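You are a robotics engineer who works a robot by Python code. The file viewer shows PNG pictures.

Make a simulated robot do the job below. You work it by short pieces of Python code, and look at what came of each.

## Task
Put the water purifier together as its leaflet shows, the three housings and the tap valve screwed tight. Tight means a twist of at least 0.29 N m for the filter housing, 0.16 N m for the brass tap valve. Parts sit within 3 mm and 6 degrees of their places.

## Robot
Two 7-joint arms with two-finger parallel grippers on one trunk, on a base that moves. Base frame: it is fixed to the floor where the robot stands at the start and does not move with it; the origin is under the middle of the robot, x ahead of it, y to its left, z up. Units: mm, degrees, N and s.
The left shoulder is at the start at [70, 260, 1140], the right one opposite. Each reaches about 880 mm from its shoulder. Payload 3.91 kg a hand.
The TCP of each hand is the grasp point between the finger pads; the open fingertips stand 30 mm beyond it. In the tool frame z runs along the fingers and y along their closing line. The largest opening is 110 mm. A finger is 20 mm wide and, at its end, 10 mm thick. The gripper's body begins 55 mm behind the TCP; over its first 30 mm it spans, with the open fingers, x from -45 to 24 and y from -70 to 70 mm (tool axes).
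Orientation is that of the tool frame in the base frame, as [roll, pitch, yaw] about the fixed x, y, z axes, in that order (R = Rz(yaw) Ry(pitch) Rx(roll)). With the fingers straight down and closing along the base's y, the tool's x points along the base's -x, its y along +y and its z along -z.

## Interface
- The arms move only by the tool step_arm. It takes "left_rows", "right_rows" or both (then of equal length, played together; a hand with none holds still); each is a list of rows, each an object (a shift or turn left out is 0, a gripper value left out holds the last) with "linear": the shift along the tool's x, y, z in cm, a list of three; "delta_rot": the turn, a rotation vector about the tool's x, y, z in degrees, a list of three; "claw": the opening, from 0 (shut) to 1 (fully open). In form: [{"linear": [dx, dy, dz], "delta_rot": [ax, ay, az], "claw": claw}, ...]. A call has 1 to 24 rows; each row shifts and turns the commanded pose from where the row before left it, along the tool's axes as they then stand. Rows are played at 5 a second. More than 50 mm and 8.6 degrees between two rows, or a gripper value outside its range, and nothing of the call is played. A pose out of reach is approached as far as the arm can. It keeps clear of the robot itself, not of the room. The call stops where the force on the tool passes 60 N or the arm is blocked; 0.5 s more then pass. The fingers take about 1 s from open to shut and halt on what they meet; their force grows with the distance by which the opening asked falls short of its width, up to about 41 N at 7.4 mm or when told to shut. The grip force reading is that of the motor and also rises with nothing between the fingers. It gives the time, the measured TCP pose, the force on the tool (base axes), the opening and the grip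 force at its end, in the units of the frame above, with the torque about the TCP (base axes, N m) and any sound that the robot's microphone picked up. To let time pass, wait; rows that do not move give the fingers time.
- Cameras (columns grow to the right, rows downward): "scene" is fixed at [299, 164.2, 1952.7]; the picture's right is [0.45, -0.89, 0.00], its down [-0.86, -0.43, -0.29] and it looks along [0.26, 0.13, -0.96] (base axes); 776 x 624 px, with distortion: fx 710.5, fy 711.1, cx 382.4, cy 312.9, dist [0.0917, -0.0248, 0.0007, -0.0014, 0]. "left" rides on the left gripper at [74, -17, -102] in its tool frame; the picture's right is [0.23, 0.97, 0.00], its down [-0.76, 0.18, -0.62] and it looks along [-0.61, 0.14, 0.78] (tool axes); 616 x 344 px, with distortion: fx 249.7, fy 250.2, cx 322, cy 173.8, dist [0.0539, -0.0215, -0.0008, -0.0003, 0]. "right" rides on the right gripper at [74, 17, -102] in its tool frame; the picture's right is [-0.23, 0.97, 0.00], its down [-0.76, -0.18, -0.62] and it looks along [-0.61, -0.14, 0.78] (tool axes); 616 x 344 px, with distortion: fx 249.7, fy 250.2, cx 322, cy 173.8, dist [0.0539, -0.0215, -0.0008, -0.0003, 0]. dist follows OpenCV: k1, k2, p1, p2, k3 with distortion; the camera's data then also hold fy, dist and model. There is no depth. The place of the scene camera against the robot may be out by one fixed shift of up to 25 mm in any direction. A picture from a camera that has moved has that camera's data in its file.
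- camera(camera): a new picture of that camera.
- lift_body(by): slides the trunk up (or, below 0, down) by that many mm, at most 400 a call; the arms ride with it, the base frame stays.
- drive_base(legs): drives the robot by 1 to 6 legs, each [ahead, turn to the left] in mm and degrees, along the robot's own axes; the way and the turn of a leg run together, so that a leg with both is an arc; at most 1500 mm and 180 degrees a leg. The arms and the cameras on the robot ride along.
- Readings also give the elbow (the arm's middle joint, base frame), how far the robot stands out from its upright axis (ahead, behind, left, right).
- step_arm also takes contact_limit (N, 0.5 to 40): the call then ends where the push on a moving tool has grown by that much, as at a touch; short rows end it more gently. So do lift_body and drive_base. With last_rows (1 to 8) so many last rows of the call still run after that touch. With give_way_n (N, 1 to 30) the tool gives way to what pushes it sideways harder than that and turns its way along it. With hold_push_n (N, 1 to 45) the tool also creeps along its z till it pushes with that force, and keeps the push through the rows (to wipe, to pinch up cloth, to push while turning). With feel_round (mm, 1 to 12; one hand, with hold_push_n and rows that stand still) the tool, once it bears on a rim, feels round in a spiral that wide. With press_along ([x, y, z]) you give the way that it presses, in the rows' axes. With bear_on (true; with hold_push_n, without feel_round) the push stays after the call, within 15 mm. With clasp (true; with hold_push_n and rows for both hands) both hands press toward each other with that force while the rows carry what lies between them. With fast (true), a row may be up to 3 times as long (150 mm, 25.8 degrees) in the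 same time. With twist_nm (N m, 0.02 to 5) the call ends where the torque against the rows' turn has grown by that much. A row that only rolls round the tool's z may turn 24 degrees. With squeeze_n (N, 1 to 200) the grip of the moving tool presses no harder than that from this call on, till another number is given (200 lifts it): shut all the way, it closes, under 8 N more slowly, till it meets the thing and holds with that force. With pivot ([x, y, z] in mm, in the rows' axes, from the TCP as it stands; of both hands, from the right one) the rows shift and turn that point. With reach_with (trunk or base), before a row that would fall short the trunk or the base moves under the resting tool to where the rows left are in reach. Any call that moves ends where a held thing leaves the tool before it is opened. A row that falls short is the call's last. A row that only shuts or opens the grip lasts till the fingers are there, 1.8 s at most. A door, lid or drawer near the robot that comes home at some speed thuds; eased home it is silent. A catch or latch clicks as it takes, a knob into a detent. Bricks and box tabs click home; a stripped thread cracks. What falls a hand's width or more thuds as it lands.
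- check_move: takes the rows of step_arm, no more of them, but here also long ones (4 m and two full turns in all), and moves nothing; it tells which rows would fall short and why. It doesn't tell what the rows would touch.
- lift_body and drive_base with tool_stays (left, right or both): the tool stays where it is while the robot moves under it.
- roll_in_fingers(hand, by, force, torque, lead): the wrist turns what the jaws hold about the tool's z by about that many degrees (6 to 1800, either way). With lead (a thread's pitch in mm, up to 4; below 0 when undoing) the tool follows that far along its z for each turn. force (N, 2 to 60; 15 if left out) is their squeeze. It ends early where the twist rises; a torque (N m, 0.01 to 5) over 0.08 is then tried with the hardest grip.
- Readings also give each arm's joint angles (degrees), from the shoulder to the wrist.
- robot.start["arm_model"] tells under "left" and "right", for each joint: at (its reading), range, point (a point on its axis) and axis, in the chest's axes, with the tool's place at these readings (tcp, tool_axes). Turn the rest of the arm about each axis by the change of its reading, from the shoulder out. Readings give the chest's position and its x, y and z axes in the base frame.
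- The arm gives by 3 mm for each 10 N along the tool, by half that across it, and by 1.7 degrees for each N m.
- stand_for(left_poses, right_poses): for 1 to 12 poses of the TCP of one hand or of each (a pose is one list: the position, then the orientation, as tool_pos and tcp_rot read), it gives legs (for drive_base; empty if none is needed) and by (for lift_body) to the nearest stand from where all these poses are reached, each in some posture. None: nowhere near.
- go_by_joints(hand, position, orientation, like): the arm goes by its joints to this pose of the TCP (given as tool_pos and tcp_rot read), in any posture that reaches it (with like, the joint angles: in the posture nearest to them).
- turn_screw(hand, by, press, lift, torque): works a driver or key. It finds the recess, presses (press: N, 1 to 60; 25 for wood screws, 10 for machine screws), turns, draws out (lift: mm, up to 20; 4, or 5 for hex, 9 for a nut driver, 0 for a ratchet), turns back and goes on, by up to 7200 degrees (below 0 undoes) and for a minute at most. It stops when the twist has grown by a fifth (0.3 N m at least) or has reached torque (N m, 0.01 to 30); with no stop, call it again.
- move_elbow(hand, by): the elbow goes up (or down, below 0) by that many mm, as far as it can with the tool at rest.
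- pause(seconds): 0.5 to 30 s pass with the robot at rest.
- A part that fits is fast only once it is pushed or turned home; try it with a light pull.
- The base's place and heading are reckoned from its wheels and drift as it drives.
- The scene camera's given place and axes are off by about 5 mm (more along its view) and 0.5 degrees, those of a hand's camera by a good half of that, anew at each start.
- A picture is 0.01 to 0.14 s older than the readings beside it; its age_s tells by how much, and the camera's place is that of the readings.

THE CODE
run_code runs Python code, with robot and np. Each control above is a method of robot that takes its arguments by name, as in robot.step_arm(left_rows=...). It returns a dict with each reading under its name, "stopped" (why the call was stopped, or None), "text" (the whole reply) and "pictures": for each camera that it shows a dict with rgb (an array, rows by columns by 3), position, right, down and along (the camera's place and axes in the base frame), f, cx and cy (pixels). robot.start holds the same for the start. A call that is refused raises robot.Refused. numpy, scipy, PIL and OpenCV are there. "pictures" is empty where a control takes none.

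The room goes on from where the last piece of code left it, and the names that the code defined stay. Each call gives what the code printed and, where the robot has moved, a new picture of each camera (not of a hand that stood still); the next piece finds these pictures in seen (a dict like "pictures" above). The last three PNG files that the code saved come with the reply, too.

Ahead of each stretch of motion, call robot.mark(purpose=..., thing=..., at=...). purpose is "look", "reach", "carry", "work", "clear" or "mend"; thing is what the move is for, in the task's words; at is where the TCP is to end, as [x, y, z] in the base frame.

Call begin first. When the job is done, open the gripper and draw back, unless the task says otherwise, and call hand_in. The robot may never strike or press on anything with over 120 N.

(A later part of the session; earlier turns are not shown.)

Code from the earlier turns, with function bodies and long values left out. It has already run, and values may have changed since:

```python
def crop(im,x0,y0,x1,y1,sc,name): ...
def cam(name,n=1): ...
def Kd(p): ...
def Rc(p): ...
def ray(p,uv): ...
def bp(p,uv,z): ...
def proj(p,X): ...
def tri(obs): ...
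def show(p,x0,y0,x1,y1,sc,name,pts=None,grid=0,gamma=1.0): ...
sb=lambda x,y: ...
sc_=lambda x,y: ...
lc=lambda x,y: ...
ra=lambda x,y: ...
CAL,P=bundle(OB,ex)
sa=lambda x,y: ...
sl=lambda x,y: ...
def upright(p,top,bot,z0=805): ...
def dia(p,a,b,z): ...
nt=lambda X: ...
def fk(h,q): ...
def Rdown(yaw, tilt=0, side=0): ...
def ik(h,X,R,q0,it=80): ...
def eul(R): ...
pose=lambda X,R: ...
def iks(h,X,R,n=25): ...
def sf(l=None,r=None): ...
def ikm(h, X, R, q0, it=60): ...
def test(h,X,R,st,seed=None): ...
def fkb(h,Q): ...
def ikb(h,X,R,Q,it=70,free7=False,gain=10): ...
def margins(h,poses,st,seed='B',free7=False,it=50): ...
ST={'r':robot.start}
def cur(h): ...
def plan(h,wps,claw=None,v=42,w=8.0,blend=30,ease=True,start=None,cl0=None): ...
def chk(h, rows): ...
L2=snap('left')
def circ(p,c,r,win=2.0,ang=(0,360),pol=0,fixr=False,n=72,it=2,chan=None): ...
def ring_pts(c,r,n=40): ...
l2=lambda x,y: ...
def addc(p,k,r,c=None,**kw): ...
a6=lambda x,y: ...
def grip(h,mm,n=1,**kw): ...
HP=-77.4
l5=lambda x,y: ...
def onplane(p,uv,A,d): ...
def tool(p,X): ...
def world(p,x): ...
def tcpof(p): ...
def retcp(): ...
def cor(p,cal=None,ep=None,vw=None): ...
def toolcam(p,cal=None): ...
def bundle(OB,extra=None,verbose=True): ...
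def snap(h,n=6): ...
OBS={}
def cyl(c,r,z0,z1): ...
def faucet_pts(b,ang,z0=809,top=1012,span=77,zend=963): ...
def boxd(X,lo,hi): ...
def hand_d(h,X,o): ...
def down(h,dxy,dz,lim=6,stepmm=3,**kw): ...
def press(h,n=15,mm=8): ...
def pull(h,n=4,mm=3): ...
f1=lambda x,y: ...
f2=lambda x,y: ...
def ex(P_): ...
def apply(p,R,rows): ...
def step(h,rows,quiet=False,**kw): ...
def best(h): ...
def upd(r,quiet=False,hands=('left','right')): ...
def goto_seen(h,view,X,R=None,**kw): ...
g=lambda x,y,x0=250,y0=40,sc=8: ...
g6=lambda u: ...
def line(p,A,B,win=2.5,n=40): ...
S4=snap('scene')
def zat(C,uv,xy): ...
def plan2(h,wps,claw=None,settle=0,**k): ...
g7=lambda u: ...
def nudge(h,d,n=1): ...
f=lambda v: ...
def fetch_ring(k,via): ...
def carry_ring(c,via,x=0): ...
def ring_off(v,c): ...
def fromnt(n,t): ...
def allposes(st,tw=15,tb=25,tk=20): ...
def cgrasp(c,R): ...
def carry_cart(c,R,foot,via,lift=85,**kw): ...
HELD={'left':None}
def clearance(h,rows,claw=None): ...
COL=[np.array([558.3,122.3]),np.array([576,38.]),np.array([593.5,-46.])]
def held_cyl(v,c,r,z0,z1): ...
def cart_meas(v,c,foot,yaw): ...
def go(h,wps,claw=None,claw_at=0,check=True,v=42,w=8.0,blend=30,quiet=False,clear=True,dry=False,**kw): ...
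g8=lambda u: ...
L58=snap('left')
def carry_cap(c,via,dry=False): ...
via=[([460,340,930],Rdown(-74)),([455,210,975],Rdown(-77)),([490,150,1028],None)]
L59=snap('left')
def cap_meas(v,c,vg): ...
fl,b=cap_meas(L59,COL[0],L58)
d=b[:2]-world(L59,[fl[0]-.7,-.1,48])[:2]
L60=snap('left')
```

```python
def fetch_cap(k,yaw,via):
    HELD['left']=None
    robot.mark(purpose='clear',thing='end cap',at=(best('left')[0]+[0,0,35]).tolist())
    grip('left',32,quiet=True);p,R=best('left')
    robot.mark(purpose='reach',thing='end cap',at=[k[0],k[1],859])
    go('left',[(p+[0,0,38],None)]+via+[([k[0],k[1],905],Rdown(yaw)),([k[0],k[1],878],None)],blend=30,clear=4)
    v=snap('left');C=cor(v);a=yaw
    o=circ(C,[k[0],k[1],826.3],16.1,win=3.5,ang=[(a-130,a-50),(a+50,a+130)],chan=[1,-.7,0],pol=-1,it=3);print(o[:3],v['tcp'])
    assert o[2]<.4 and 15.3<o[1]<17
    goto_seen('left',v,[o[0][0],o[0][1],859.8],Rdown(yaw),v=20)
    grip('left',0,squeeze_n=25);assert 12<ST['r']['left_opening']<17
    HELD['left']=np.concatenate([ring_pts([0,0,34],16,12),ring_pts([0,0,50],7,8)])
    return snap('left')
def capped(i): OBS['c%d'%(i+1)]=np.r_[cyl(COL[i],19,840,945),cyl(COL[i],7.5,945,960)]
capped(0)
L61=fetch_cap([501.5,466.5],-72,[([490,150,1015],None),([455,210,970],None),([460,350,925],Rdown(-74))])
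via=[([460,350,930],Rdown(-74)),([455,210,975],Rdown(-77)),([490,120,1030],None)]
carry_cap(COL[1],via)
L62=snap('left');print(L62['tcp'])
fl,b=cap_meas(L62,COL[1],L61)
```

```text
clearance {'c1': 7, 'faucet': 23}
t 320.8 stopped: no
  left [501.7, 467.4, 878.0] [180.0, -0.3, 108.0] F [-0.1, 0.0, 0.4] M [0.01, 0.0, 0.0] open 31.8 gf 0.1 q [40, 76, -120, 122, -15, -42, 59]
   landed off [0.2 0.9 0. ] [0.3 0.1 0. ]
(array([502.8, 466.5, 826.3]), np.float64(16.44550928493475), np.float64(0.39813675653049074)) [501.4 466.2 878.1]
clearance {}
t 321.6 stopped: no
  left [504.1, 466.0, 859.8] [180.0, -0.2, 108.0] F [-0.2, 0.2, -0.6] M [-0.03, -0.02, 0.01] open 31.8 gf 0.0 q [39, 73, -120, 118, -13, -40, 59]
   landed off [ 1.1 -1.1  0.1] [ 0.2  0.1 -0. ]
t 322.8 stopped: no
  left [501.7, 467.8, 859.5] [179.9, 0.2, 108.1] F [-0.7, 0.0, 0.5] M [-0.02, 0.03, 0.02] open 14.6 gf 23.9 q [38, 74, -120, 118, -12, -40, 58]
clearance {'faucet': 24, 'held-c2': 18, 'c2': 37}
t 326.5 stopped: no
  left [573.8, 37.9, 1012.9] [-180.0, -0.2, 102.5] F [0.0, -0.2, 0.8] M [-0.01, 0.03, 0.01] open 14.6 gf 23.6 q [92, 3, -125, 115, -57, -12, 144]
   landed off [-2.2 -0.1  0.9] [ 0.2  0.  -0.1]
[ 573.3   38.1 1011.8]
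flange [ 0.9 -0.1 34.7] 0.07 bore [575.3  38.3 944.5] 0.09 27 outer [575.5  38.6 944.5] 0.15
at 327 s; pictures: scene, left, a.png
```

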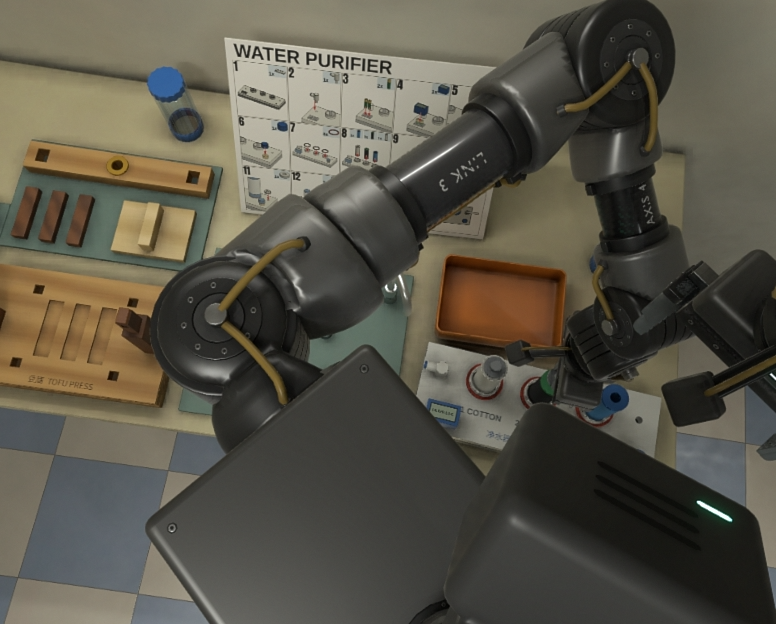

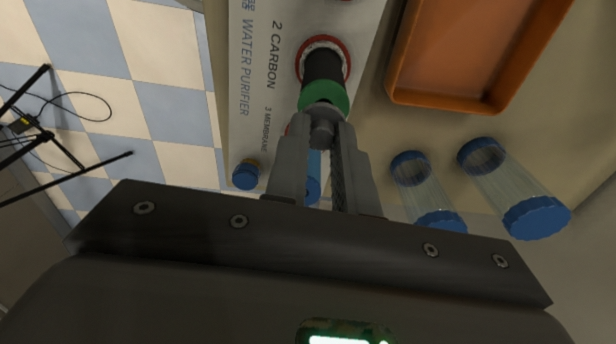

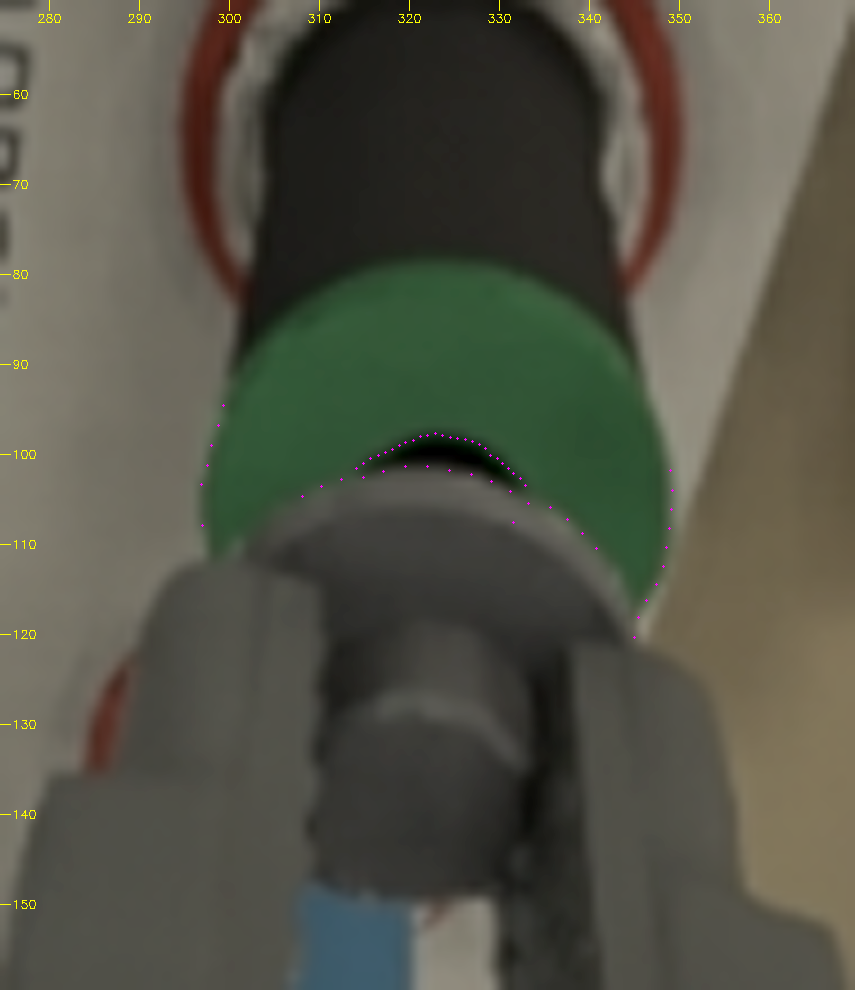

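```python
d=b[:2]-world(L62,[fl[0]-.6,-.1,48])[:2];print(d)
robot.mark(purpose='work',thing='end cap',at=[575.3,38.3,980])
r=down('left',d*.85,38,lim=7)
```

```text
[ 2.2 -0.2]
t 330.0 stopped: stopped in row 14 (left hand): the force on the tool changed by as much as was asked; the commanded pose now lies on the row's line, as far along as the tool got
  left [577.9, 38.9, 978.8] [179.9, 0.1, 102.6] F [-0.2, -0.5, 1.5] M [-0.03, 0.01, 0.0] open 14.6 gf 23.5 q [87, 3, -126, 110, -56, -15, 140]
at 330 s; pictures: scene, left
```

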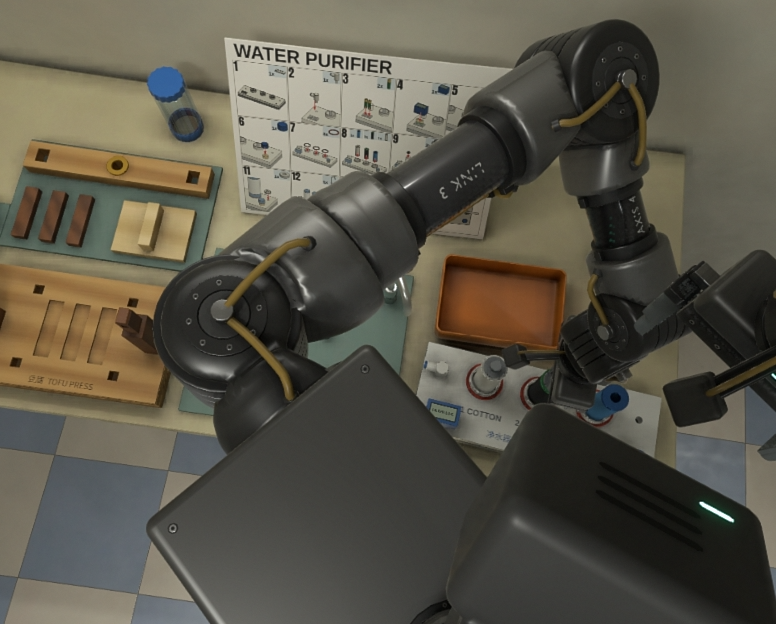

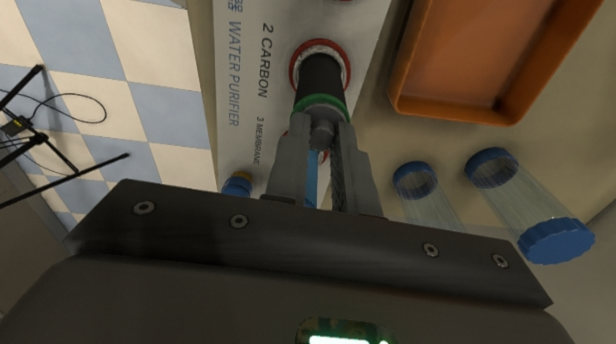

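```python
capped(1)
k1=circ(cor(S4),[476,545,826.3],16.1,win=3.5,chan=[1,-.7,0],pol=-1,it=3)[0];print(k1)
L63=fetch_cap(k1+[1.5,0,0],-85,[([495,120,1015],None),([455,210,970],None),([462,350,925],Rdown(-80))])
via=[([462,350,930],Rdown(-80)),([455,210,975],Rdown(-77)),([495,100,1030],None)]
carry_cap(COL[2],via)
L64=snap('left');print(L64['tcp'])
fl,b=cap_meas(L64,COL[2],L63)
```

```text
[477.4 544.9 826.3]
clearance {'c2': 7, 'c1': 27, 'faucet': 22, 'post': 19}
t 334.2 stopped: no
  left [480.2, 546.5, 877.4] [179.8, 0.1, 95.2] F [0.3, 0.7, 0.3] M [-0.01, -0.01, 0.01] open 31.5 gf 0.0 q [31, 84, -120, 116, -1, -31, 33]
   landed off [ 1.3  1.6 -0.6] [-0.1 -0.2  0.2]
(array([478. , 544.8, 826.3]), np.float64(16.349341474489275), np.float64(0.2033622005714708)) [480.3 545.5 877.5]
clearance {'post': 8}
t 335.1 stopped: no
  left [474.9, 544.5, 859.5] [179.8, 0.1, 95.2] F [0.3, -0.1, -0.6] M [0.0, 0.03, 0.03] open 31.5 gf 0.0 q [29, 81, -121, 113, 1, -31, 33]
   landed off [-2.2 -0.3 -0.6] [-0.1 -0.2  0.2]
t 336.4 stopped: no
  left [475.8, 544.9, 860.3] [179.7, 0.0, 94.9] F [0.7, 1.1, 0.7] M [0.07, -0.09, 0.04] open 14.8 gf 23.5 q [29, 81, -121, 113, 1, -31, 32]
clearance {'post': 9, 'faucet': 22, 'held-c2': 28, 'held-c3': 17, 'c3': 36}
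t 340.6 stopped: no
  left [593.4, -46.5, 1013.3] [-180.0, 0.1, 102.3] F [-0.2, -0.9, 0.3] M [-0.03, 0.02, 0.03] open 14.8 gf 23.6 q [92, -6, -124, 97, -56, -2, 138]
   landed off [-0.1 -0.5  1.3] [-0.1 -0.  -0.3]
[ 593.3  -46.  1013.9]
flange [ 0.5 -2.5 35. ] 0.64 bore [591.4 -44.6 944.5] 0.1 30 outer [590.7 -43.2 944.5] 0.2
at 341 s; pictures: scene, left, a.png
```

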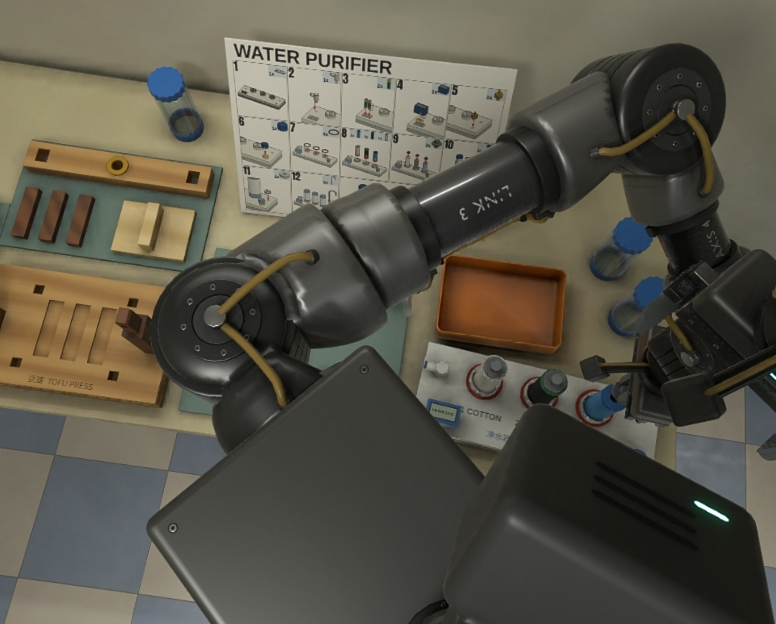

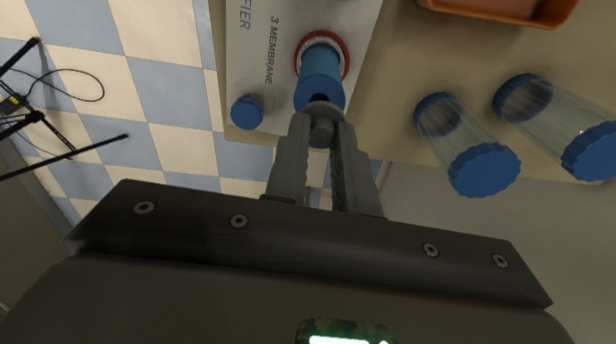

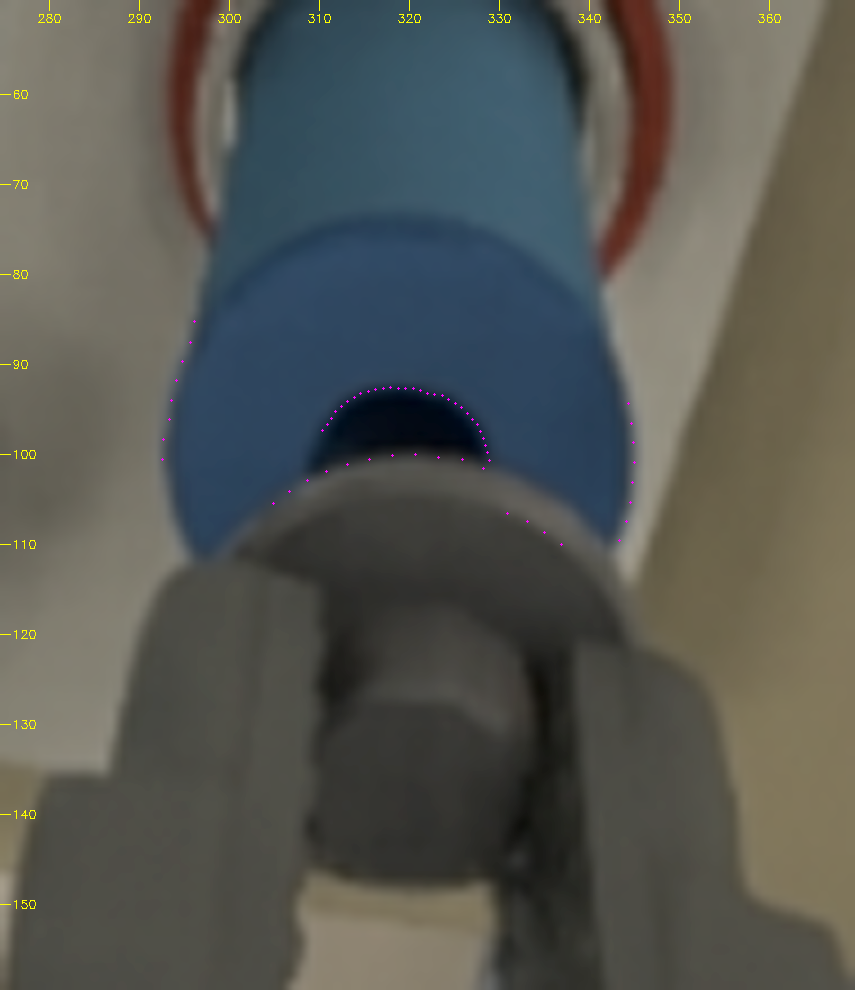

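```python
d=b[:2]-world(L64,[1.0,-.1,48])[:2];print(d)
robot.mark(purpose='work',thing='end cap',at=[591.6,-45.5,980])
r=down('left',d*.8,40,lim=7)
L65=snap('left');C=cor(L65)
for k in('hA','hB'):
    for v in(L64,L62,L65):
        Cx=cor(v);a=np.degrees(np.arctan2(*(P[k]-Cx['position'])[1::-1]))
        print(k,[(z,)+tuple(np.round(np.r_[o[0][:2],o[1]],1).tolist()) for z in(928,932) for o in[circ(Cx,[*P[k][:2],z],28.5,win=5,chan=[-1,0,1],pol=-1,ang=(a-100,a+100),it=3)]])
show(L64,400,60,616,210,6,'a.png')
```

```text
[-1.6  0.6]
t 344.0 stopped: stopped in row 14 (left hand): the force on the tool changed by as much as was asked; the commanded pose now lies on the row's line, as far along as the tool got
  left [592.0, -45.5, 981.5] [179.7, 0.3, 102.3] F [-0.2, -0.1, 0.0] M [0.02, 0.01, -0.01] open 14.8 gf 24.2 q [87, -6, -123, 93, -58, -5, 134]
hA [(928, 849.3, 11.2, 27.3), (932, 845.9, 13.4, 28.6)]
hA [(928, 854.3, 11.0, 29.5), (932, 847.7, 13.0, 28.9)]
hA [(928, 849.4, 16.0, 30.5), (932, 848.2, 13.2, 27.3)]
hB [(928, 771.4, -50.3, 28.9), (932, 767.0, -49.0, 28.2)]
hB [(928, 761.9, -45.3, 31.2), (932, 767.5, -49.9, 29.4)]
hB [(928, 775.8, -50.7, 29.4), (932, 769.7, -48.8, 28.7)]
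at 344 s; pictures: scene, left, a.png
```

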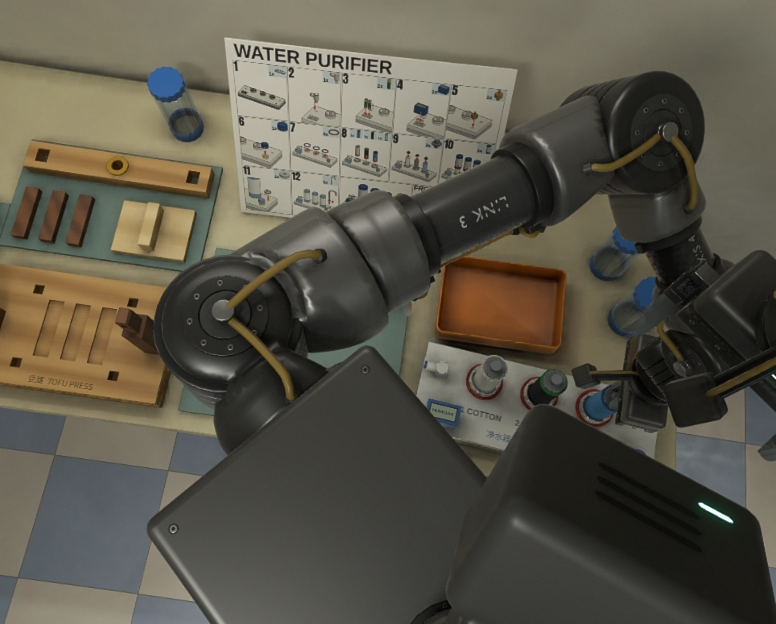

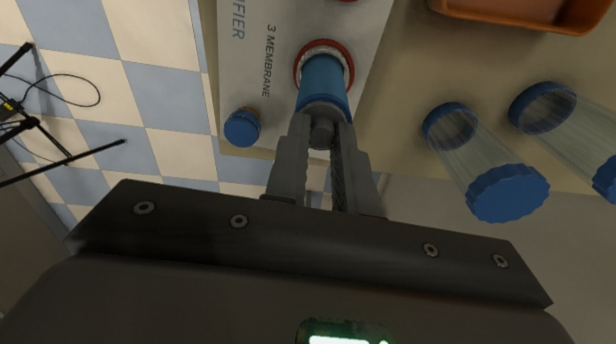

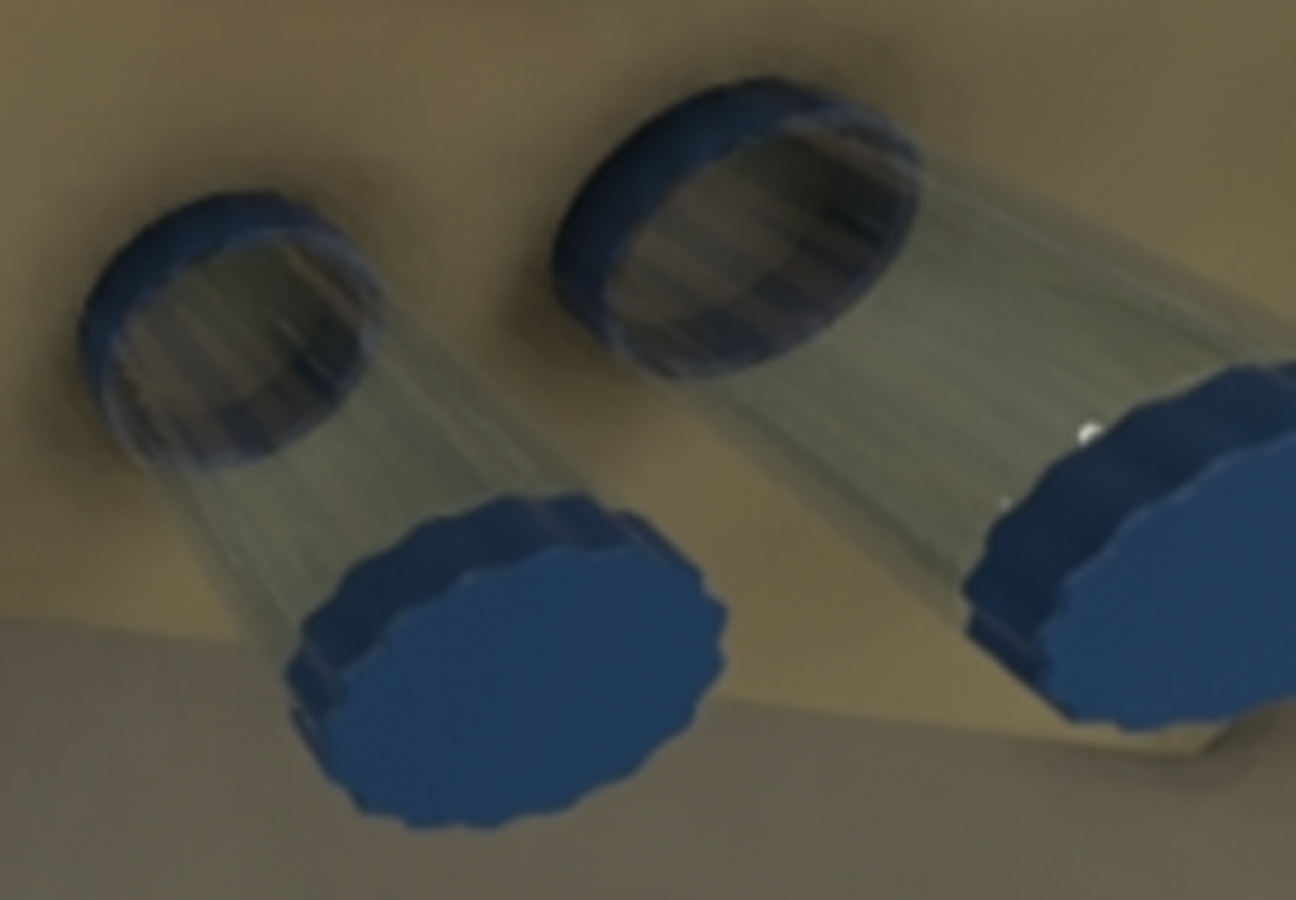

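```python
T=toolcam(L2);v_=ray(T,l2(590,518));print('finger step',T['position']+v_*(11-T['position'][0])/v_[0]);v_=ray(T,l2(490,745));print(T['position']+v_*(11-T['position'][0])/v_[0])
capped(2);HELD['left']=None
P['hB']=np.array([764.7,-47.8,933.5]);P['hA']=np.array([843,14,933.5]);P['hC'][2]=933.5
OBS.pop('hB')
robot.mark(purpose='clear',thing='end cap',at=[592,-45,1015])
grip('left',40,quiet=True);p,R=best('left');k=P['hB']
robot.mark(purpose='reach',thing='filter housing',at=[k[0],k[1],947])
go('left',[(p+[0,0,36],None),([k[0],k[1],1012],Rdown(-65)),([k[0],k[1],982],None)],claw=78,claw_at=1,blend=25,clear=5)
L66=snap('left');C=cor(L66);print(L66['tcp'])
def lid(v,k,yaw,z=933.5,**kw):
    return circ(cor(v),[k[0],k[1],z],28.3,win=4,chan=[-1,0,1],pol=-1,ang=(yaw-100,yaw+100),it=3,n=144,**kw)
for z in(931,933.5,936): o=lid(L66,k,-65,z);print(o[:3])
b=circ(C,[o[0][0],o[0][1],800.5],28.3,win=3,chan=[-1,0,1],pol=-1,ang=(115-100,115+100),it=3);print(b[:3])
show(L66,230,0,420,200,5,'a.png',pts=np.r_[o[3],b[3]],gamma=.8)
```

```text
finger step [ 11.  -36.6  -1.6]
[ 11.  -35.9 -40.3]
clearance {'c3': 11}
t 346.5 stopped: no
  left [764.7, -47.5, 982.9] [-179.9, 0.2, 114.8] F [0.4, -0.2, 0.7] M [0.01, 0.01, -0.02] open 77.9 gf 0.1 q [86, -2, -126, 60, -56, 12, 116]
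   landed off [0.  0.3 0.9] [-0.2  0.  -0.2]
[763.9 -47.8 983.2]
(array([766.9, -48.6, 931. ]), np.float64(28.54868844055408), np.float64(0.49590954739303683))
(array([766.2, -47.7, 933.5]), np.float64(28.033699748871754), np.float64(0.49630577224427874))
(array([765.3, -46.4, 936. ]), np.float64(27.677657353200825), np.float64(0.43587879560741527))
(array([767.4, -49.6, 800.5]), np.float64(30.745064214624136), np.float64(0.29054728208363656))
at 347 s; pictures: scene, left, a.png
```

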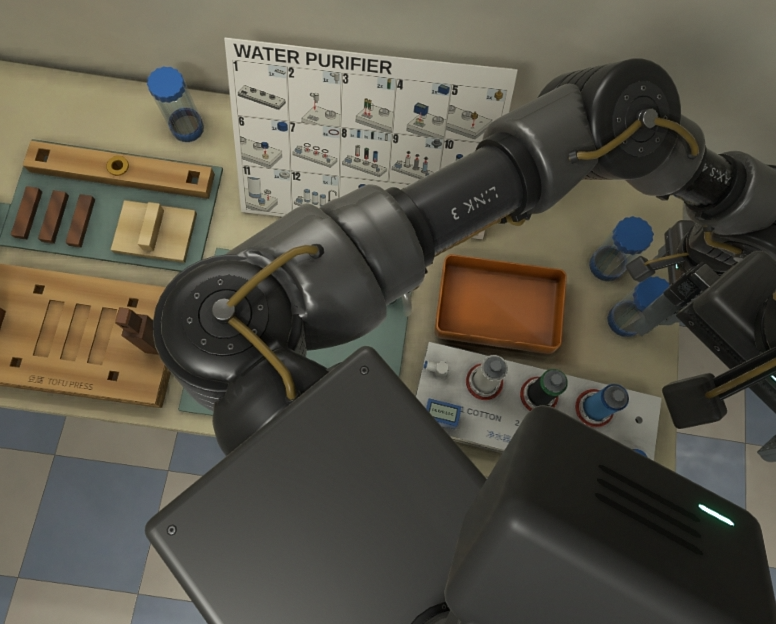

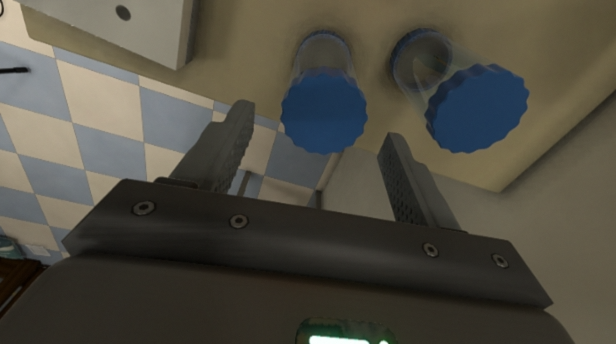

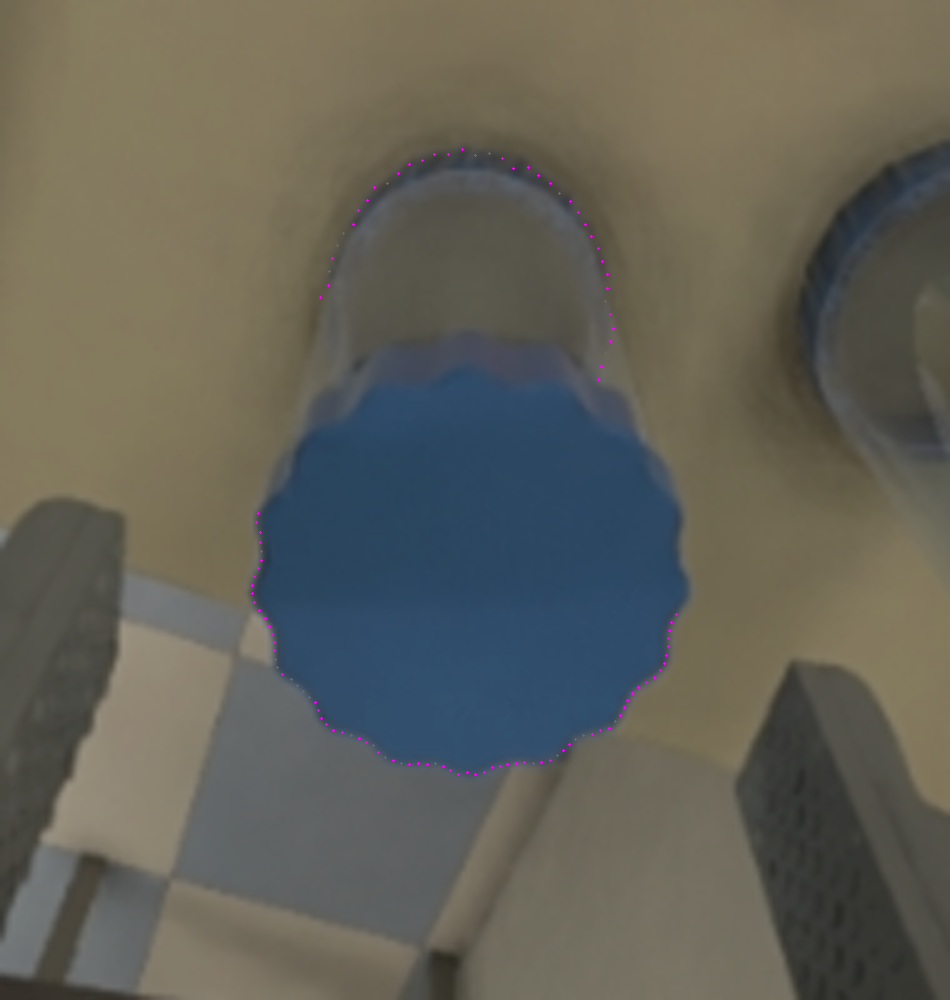

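```python
import inspect
print(OBS.keys(), HELD.keys())
print(best('left'))
show(L66,0,0,616,344,2,'a.png')
S=snap('scene')
show(S,0,0,776,624,1.6,'b.png')
```

```text
dict_keys(['faucet', 'post', 'hA', 'hC', 'leaflet', 'mon', 'elbow', 'knob', 'wall', 'tray', 'c1', 'c2', 'c3']) dict_keys(['left'])
(array([764.7, -47.7, 982.3]), array([[-0.4,  0.9, -0. ],
       [ 0.9,  0.4, -0. ],
       [-0. , -0. , -1. ]]))
at 347 s; pictures: a.png, b.png
```

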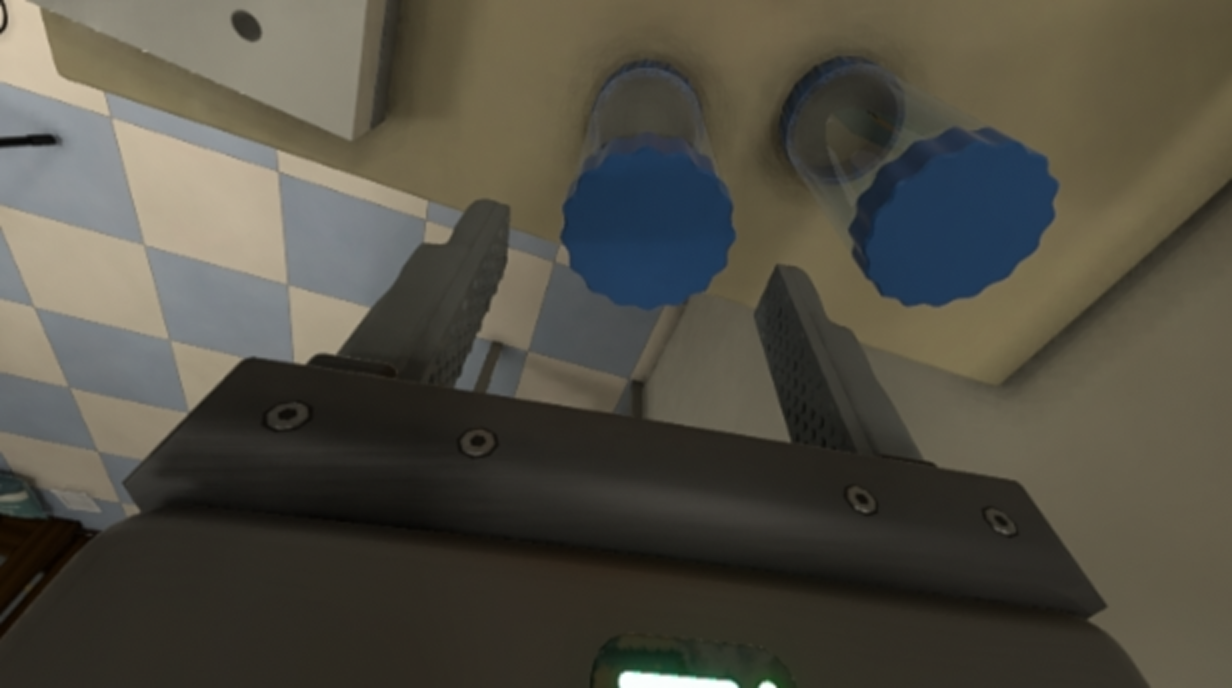

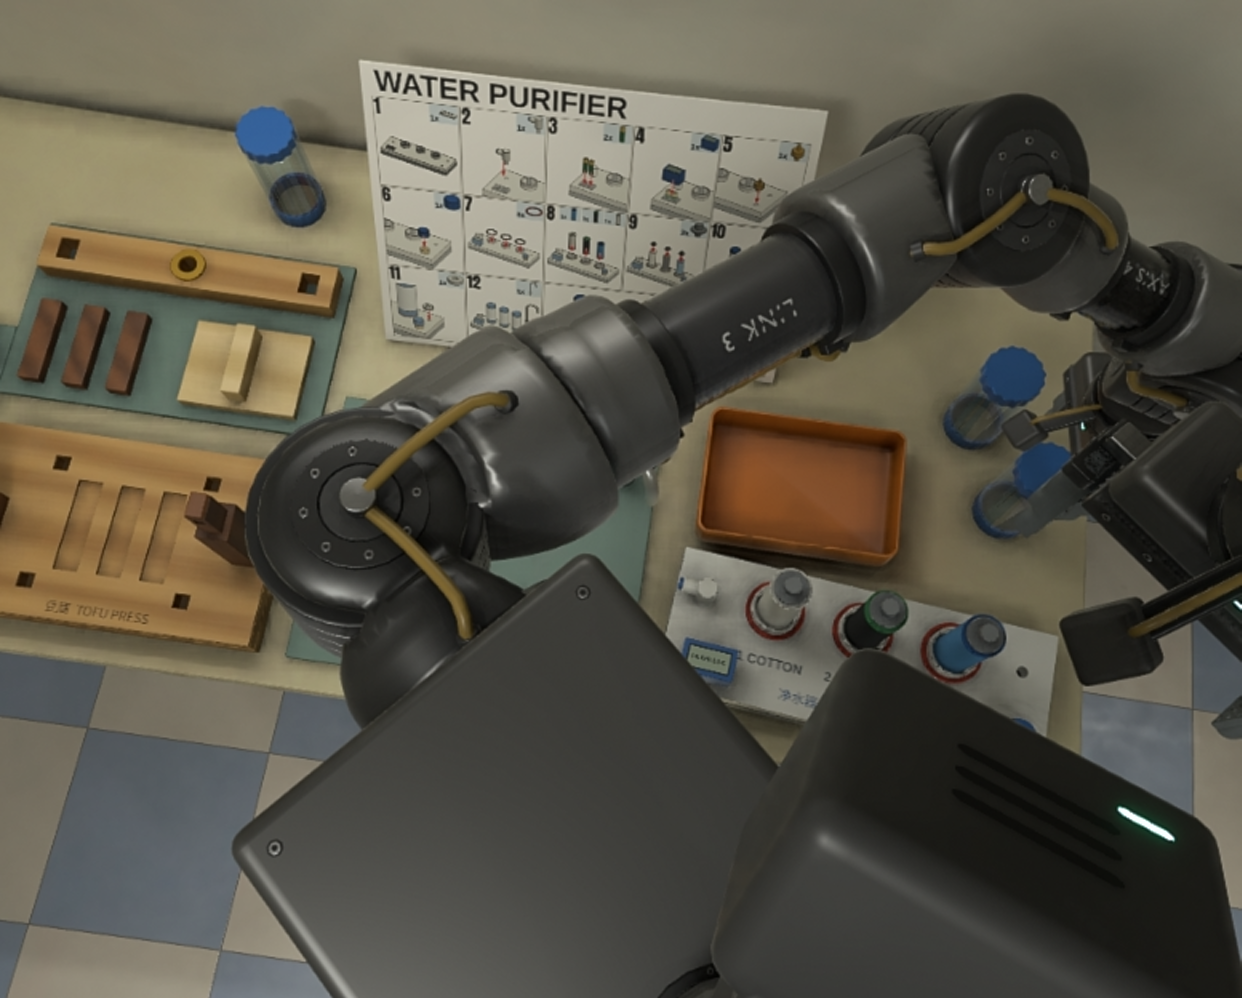

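```python
robot.mark(purpose='reach',thing='filter housing',at=[766.2,-47.8,939])
r=goto_seen('left',L66,[766.2,-47.9,939],Rdown(-65),v=25)
r=grip('left',0,squeeze_n=20)
L67=snap('left');show(L67,0,0,616,344,2,'a.png')
```

```text
clearance {'hA': 7}
Traceback (most recent call last):
  File "code122", line 2, in <module>
    r=goto_seen('left',L66,[766.2,-47.9,939],Rdown(-65),v=25)
  File "code44", line 4, in goto_seen
    p,_=best(h);return go(h,[(p+np.array(X)-view['tcp'],R)],**kw)
                       ~~^^^^^^^^^^^^^^^^^^^^^^^^^^^^^^^^^^^^^^^^
  File "code110", line 11, in go
    if not dry and d and min(d.values())<(8 if clear is True else clear): raise RuntimeError('too near')
                                                                          ^^^^^^^^^^^^^^^^^^^^^^^^^^^^^^
RuntimeError: too near
at 347 s; pictures: scene
```

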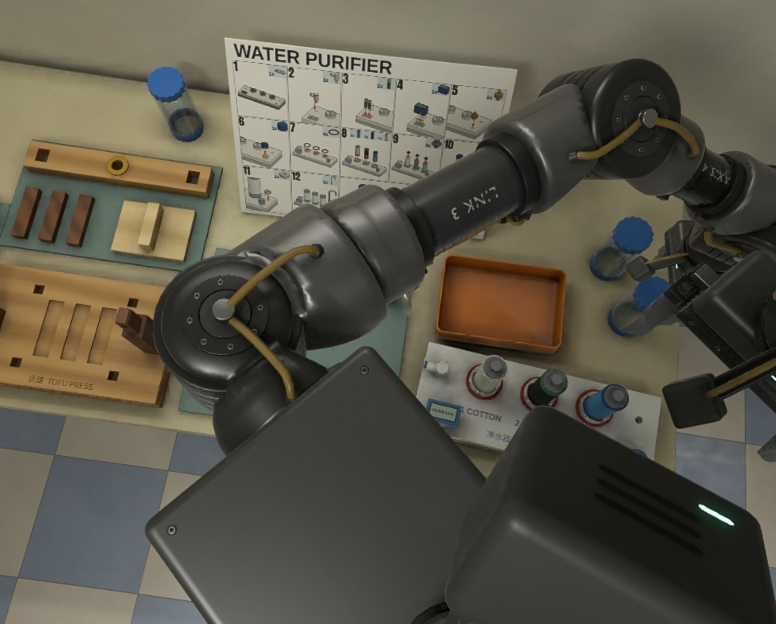

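```python
r=goto_seen('left',L66,[766.2,-47.9,940],Rdown(-65),v=20,claw=72,clear=6)
r=grip('left',0,squeeze_n=20)
L67=snap('left');show(L67,0,0,616,344,2,'a.png')
```

```text
clearance {'hA': 10}
t 347.8 stopped: no
  left [767.1, -48.8, 937.9] [-179.9, 0.2, 114.8] F [0.6, -0.2, -0.1] M [-0.03, 0.04, 0.01] open 71.6 gf 0.0 q [79, -4, -125, 50, -56, 12, 110]
   landed off [ 0.1 -1.  -1.3] [-0.2  0.  -0.2]
t 348.9 stopped: no
  left [767.5, -48.9, 937.7] [-179.8, 0.1, 114.8] F [0.0, -0.2, 0.5] M [-0.02, 0.01, -0.01] open 57.3 gf 19.3 q [79, -4, -125, 50, -56, 12, 110]
at 349 s; pictures: scene, left, a.png
```

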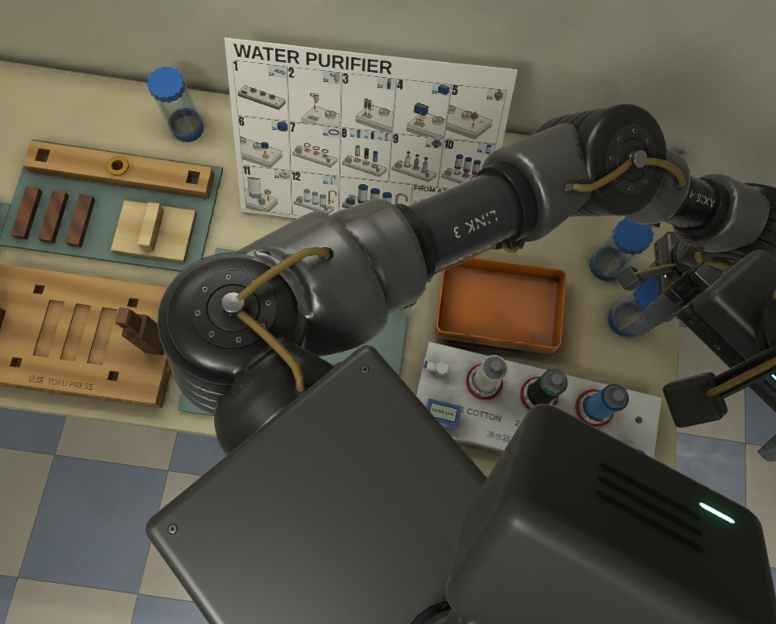

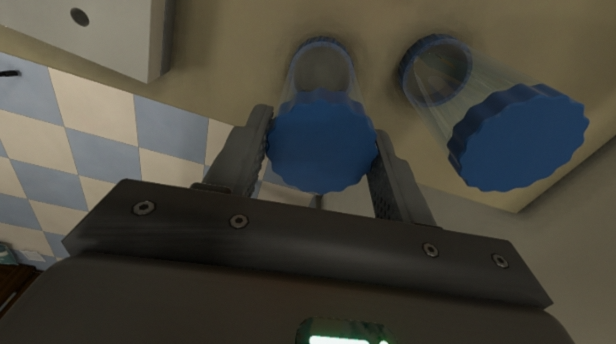

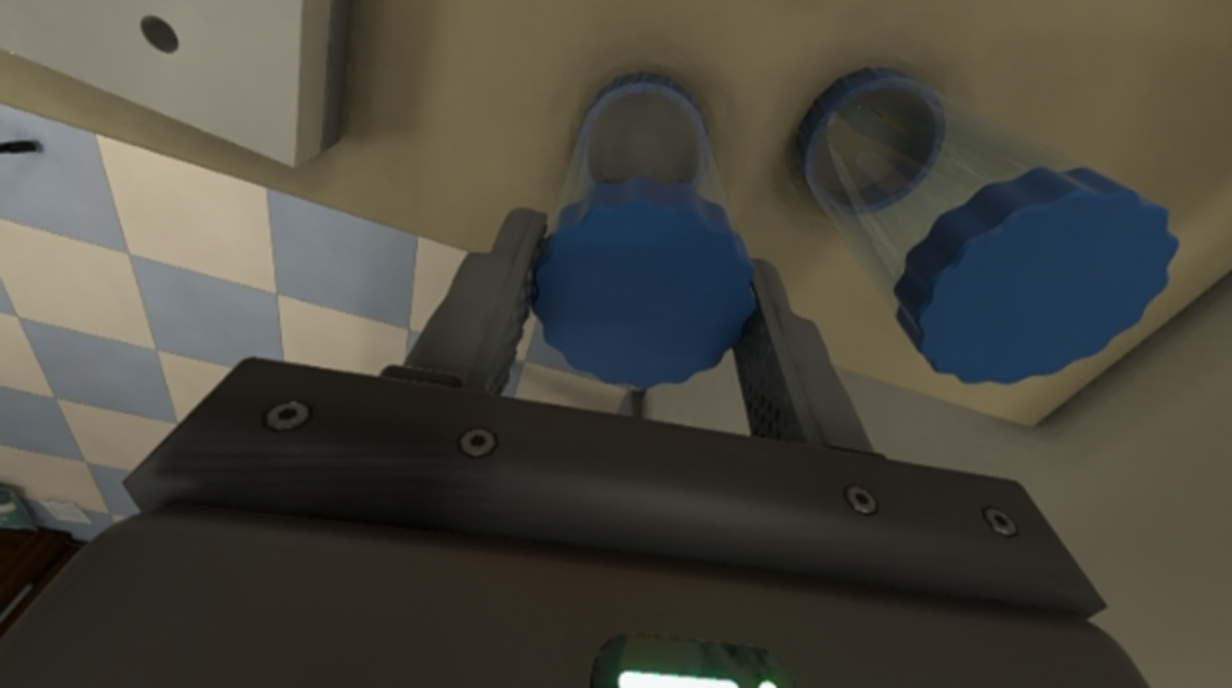

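```python
c,rr,res,pts=lid(L67,(766.5,-48),-65)
print('lid',c,rr,res,tool(L67,c))
C=cor(L67)
c2,r2,res2,pts2=circ(C,[767.4,-49.6,800.5],28.5,win=3,chan=[-1,0,1],pol=-1,ang=(115-70,115+70),it=3,n=144)
print('foot',c2,r2,res2,tool(L67,c2))
show(L67,260,20,390,120,8,'a.png',pts=pts2,gamma=.7)
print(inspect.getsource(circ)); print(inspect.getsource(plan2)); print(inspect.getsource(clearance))
HELD['left']=held_cyl(L67,[766.8,-48.8],30,801,933)
for yaw in (-65,-80,-50):
    go('left',[([760,-48,1000],None),([720,-47,1100],None),([593,-46.3,1110],Rdown(yaw))],dry=True)
```

```text
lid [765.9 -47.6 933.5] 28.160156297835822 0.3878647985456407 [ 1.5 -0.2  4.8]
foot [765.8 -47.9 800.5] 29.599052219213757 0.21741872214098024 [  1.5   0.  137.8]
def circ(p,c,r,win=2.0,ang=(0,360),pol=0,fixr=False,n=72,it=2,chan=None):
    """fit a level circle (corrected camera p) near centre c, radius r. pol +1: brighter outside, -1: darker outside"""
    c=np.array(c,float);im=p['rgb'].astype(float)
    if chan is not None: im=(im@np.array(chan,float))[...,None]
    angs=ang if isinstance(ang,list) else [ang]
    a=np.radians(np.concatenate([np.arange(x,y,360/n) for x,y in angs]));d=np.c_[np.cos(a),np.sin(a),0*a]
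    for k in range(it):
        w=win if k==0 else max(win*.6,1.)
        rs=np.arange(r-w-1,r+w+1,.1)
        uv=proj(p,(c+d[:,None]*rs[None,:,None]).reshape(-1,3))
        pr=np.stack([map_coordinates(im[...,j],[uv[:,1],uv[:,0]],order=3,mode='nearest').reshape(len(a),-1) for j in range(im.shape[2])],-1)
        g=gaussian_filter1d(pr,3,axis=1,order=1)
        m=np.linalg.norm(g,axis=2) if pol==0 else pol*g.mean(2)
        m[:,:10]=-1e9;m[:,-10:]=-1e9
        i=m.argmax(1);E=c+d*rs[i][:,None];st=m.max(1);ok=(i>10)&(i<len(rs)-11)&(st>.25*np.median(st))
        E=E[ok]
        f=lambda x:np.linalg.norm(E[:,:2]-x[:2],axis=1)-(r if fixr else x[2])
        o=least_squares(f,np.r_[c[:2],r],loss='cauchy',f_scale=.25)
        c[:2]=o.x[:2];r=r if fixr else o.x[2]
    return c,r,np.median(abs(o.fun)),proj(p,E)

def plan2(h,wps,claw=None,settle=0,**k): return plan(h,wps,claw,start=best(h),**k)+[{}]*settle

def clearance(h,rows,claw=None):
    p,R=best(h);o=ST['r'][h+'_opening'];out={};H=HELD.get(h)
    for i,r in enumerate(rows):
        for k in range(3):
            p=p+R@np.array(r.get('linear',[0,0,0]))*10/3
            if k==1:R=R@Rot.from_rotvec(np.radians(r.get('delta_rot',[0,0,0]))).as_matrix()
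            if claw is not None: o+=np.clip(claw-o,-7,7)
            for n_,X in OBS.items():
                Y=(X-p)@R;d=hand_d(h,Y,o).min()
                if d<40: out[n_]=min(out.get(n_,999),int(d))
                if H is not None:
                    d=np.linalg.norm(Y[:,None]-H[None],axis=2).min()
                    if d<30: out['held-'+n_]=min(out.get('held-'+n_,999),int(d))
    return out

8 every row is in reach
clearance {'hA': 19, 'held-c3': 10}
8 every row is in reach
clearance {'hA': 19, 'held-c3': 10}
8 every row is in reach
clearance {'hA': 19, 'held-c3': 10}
at 349 s; pictures: scene, a.png
```

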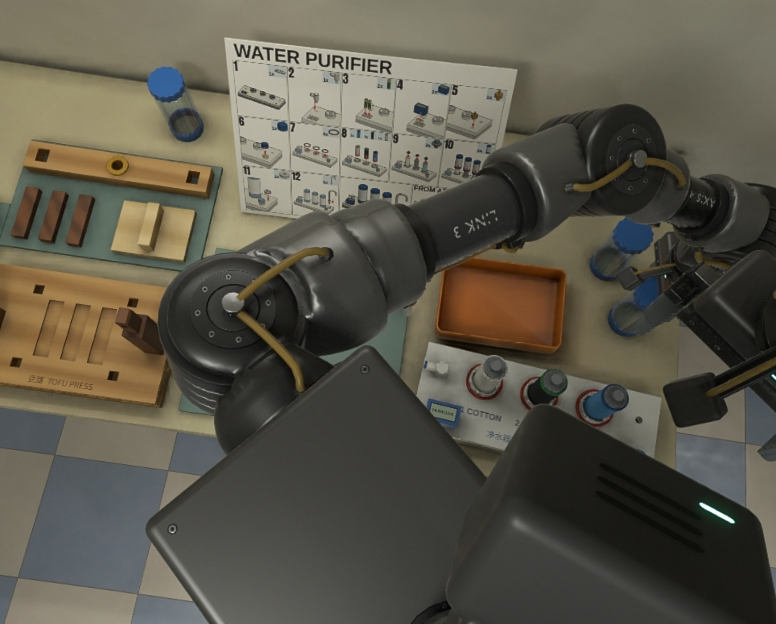

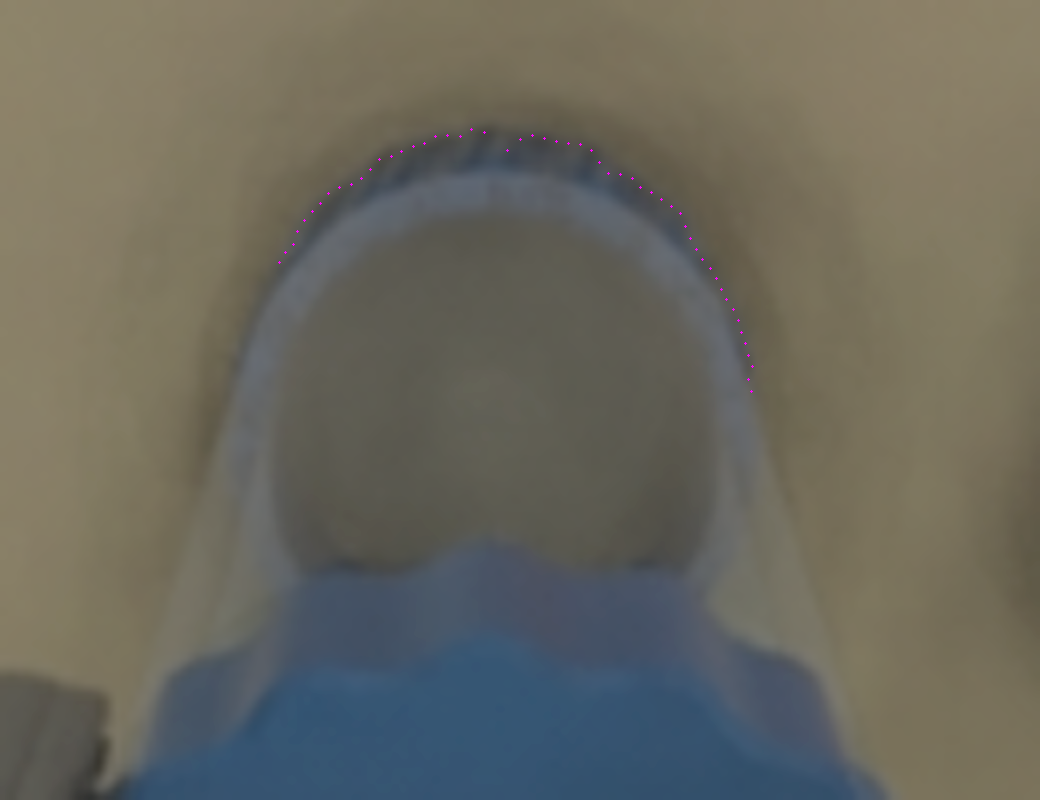

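```python
HX=np.array([1.5,-.1,137.8])
R=Rdown(-65);T=np.array([593.2,-46.2,976])-R@HX
print(T)
robot.mark(purpose='carry',thing='filter housing',at=[T[0],T[1],994])
r=go('left',[([764,-48,1010],None),([715,-47,1108],None),(T,R)],v=38)
L68=snap('left');show(L68,0,0,616,344,2,'a.png');show(L68,240,0,420,130,6,'b.png',gamma=.7)
```

```text
[ 593.9  -47.5 1113.8]
clearance {'hA': 18, 'held-c3': 15}
t 351.2 stopped: no
  left [591.9, -48.5, 1113.2] [180.0, -0.2, 115.2] F [0.4, -0.3, 0.0] M [-0.02, -0.02, 0.02] open 57.3 gf 18.6 q [99, -2, -109, 104, -69, 4, 154]
   landed off [-2.  -1.  -0.6] [0.2 0.1 0.2]
at 351 s; pictures: scene, left, a.png, b.png
```

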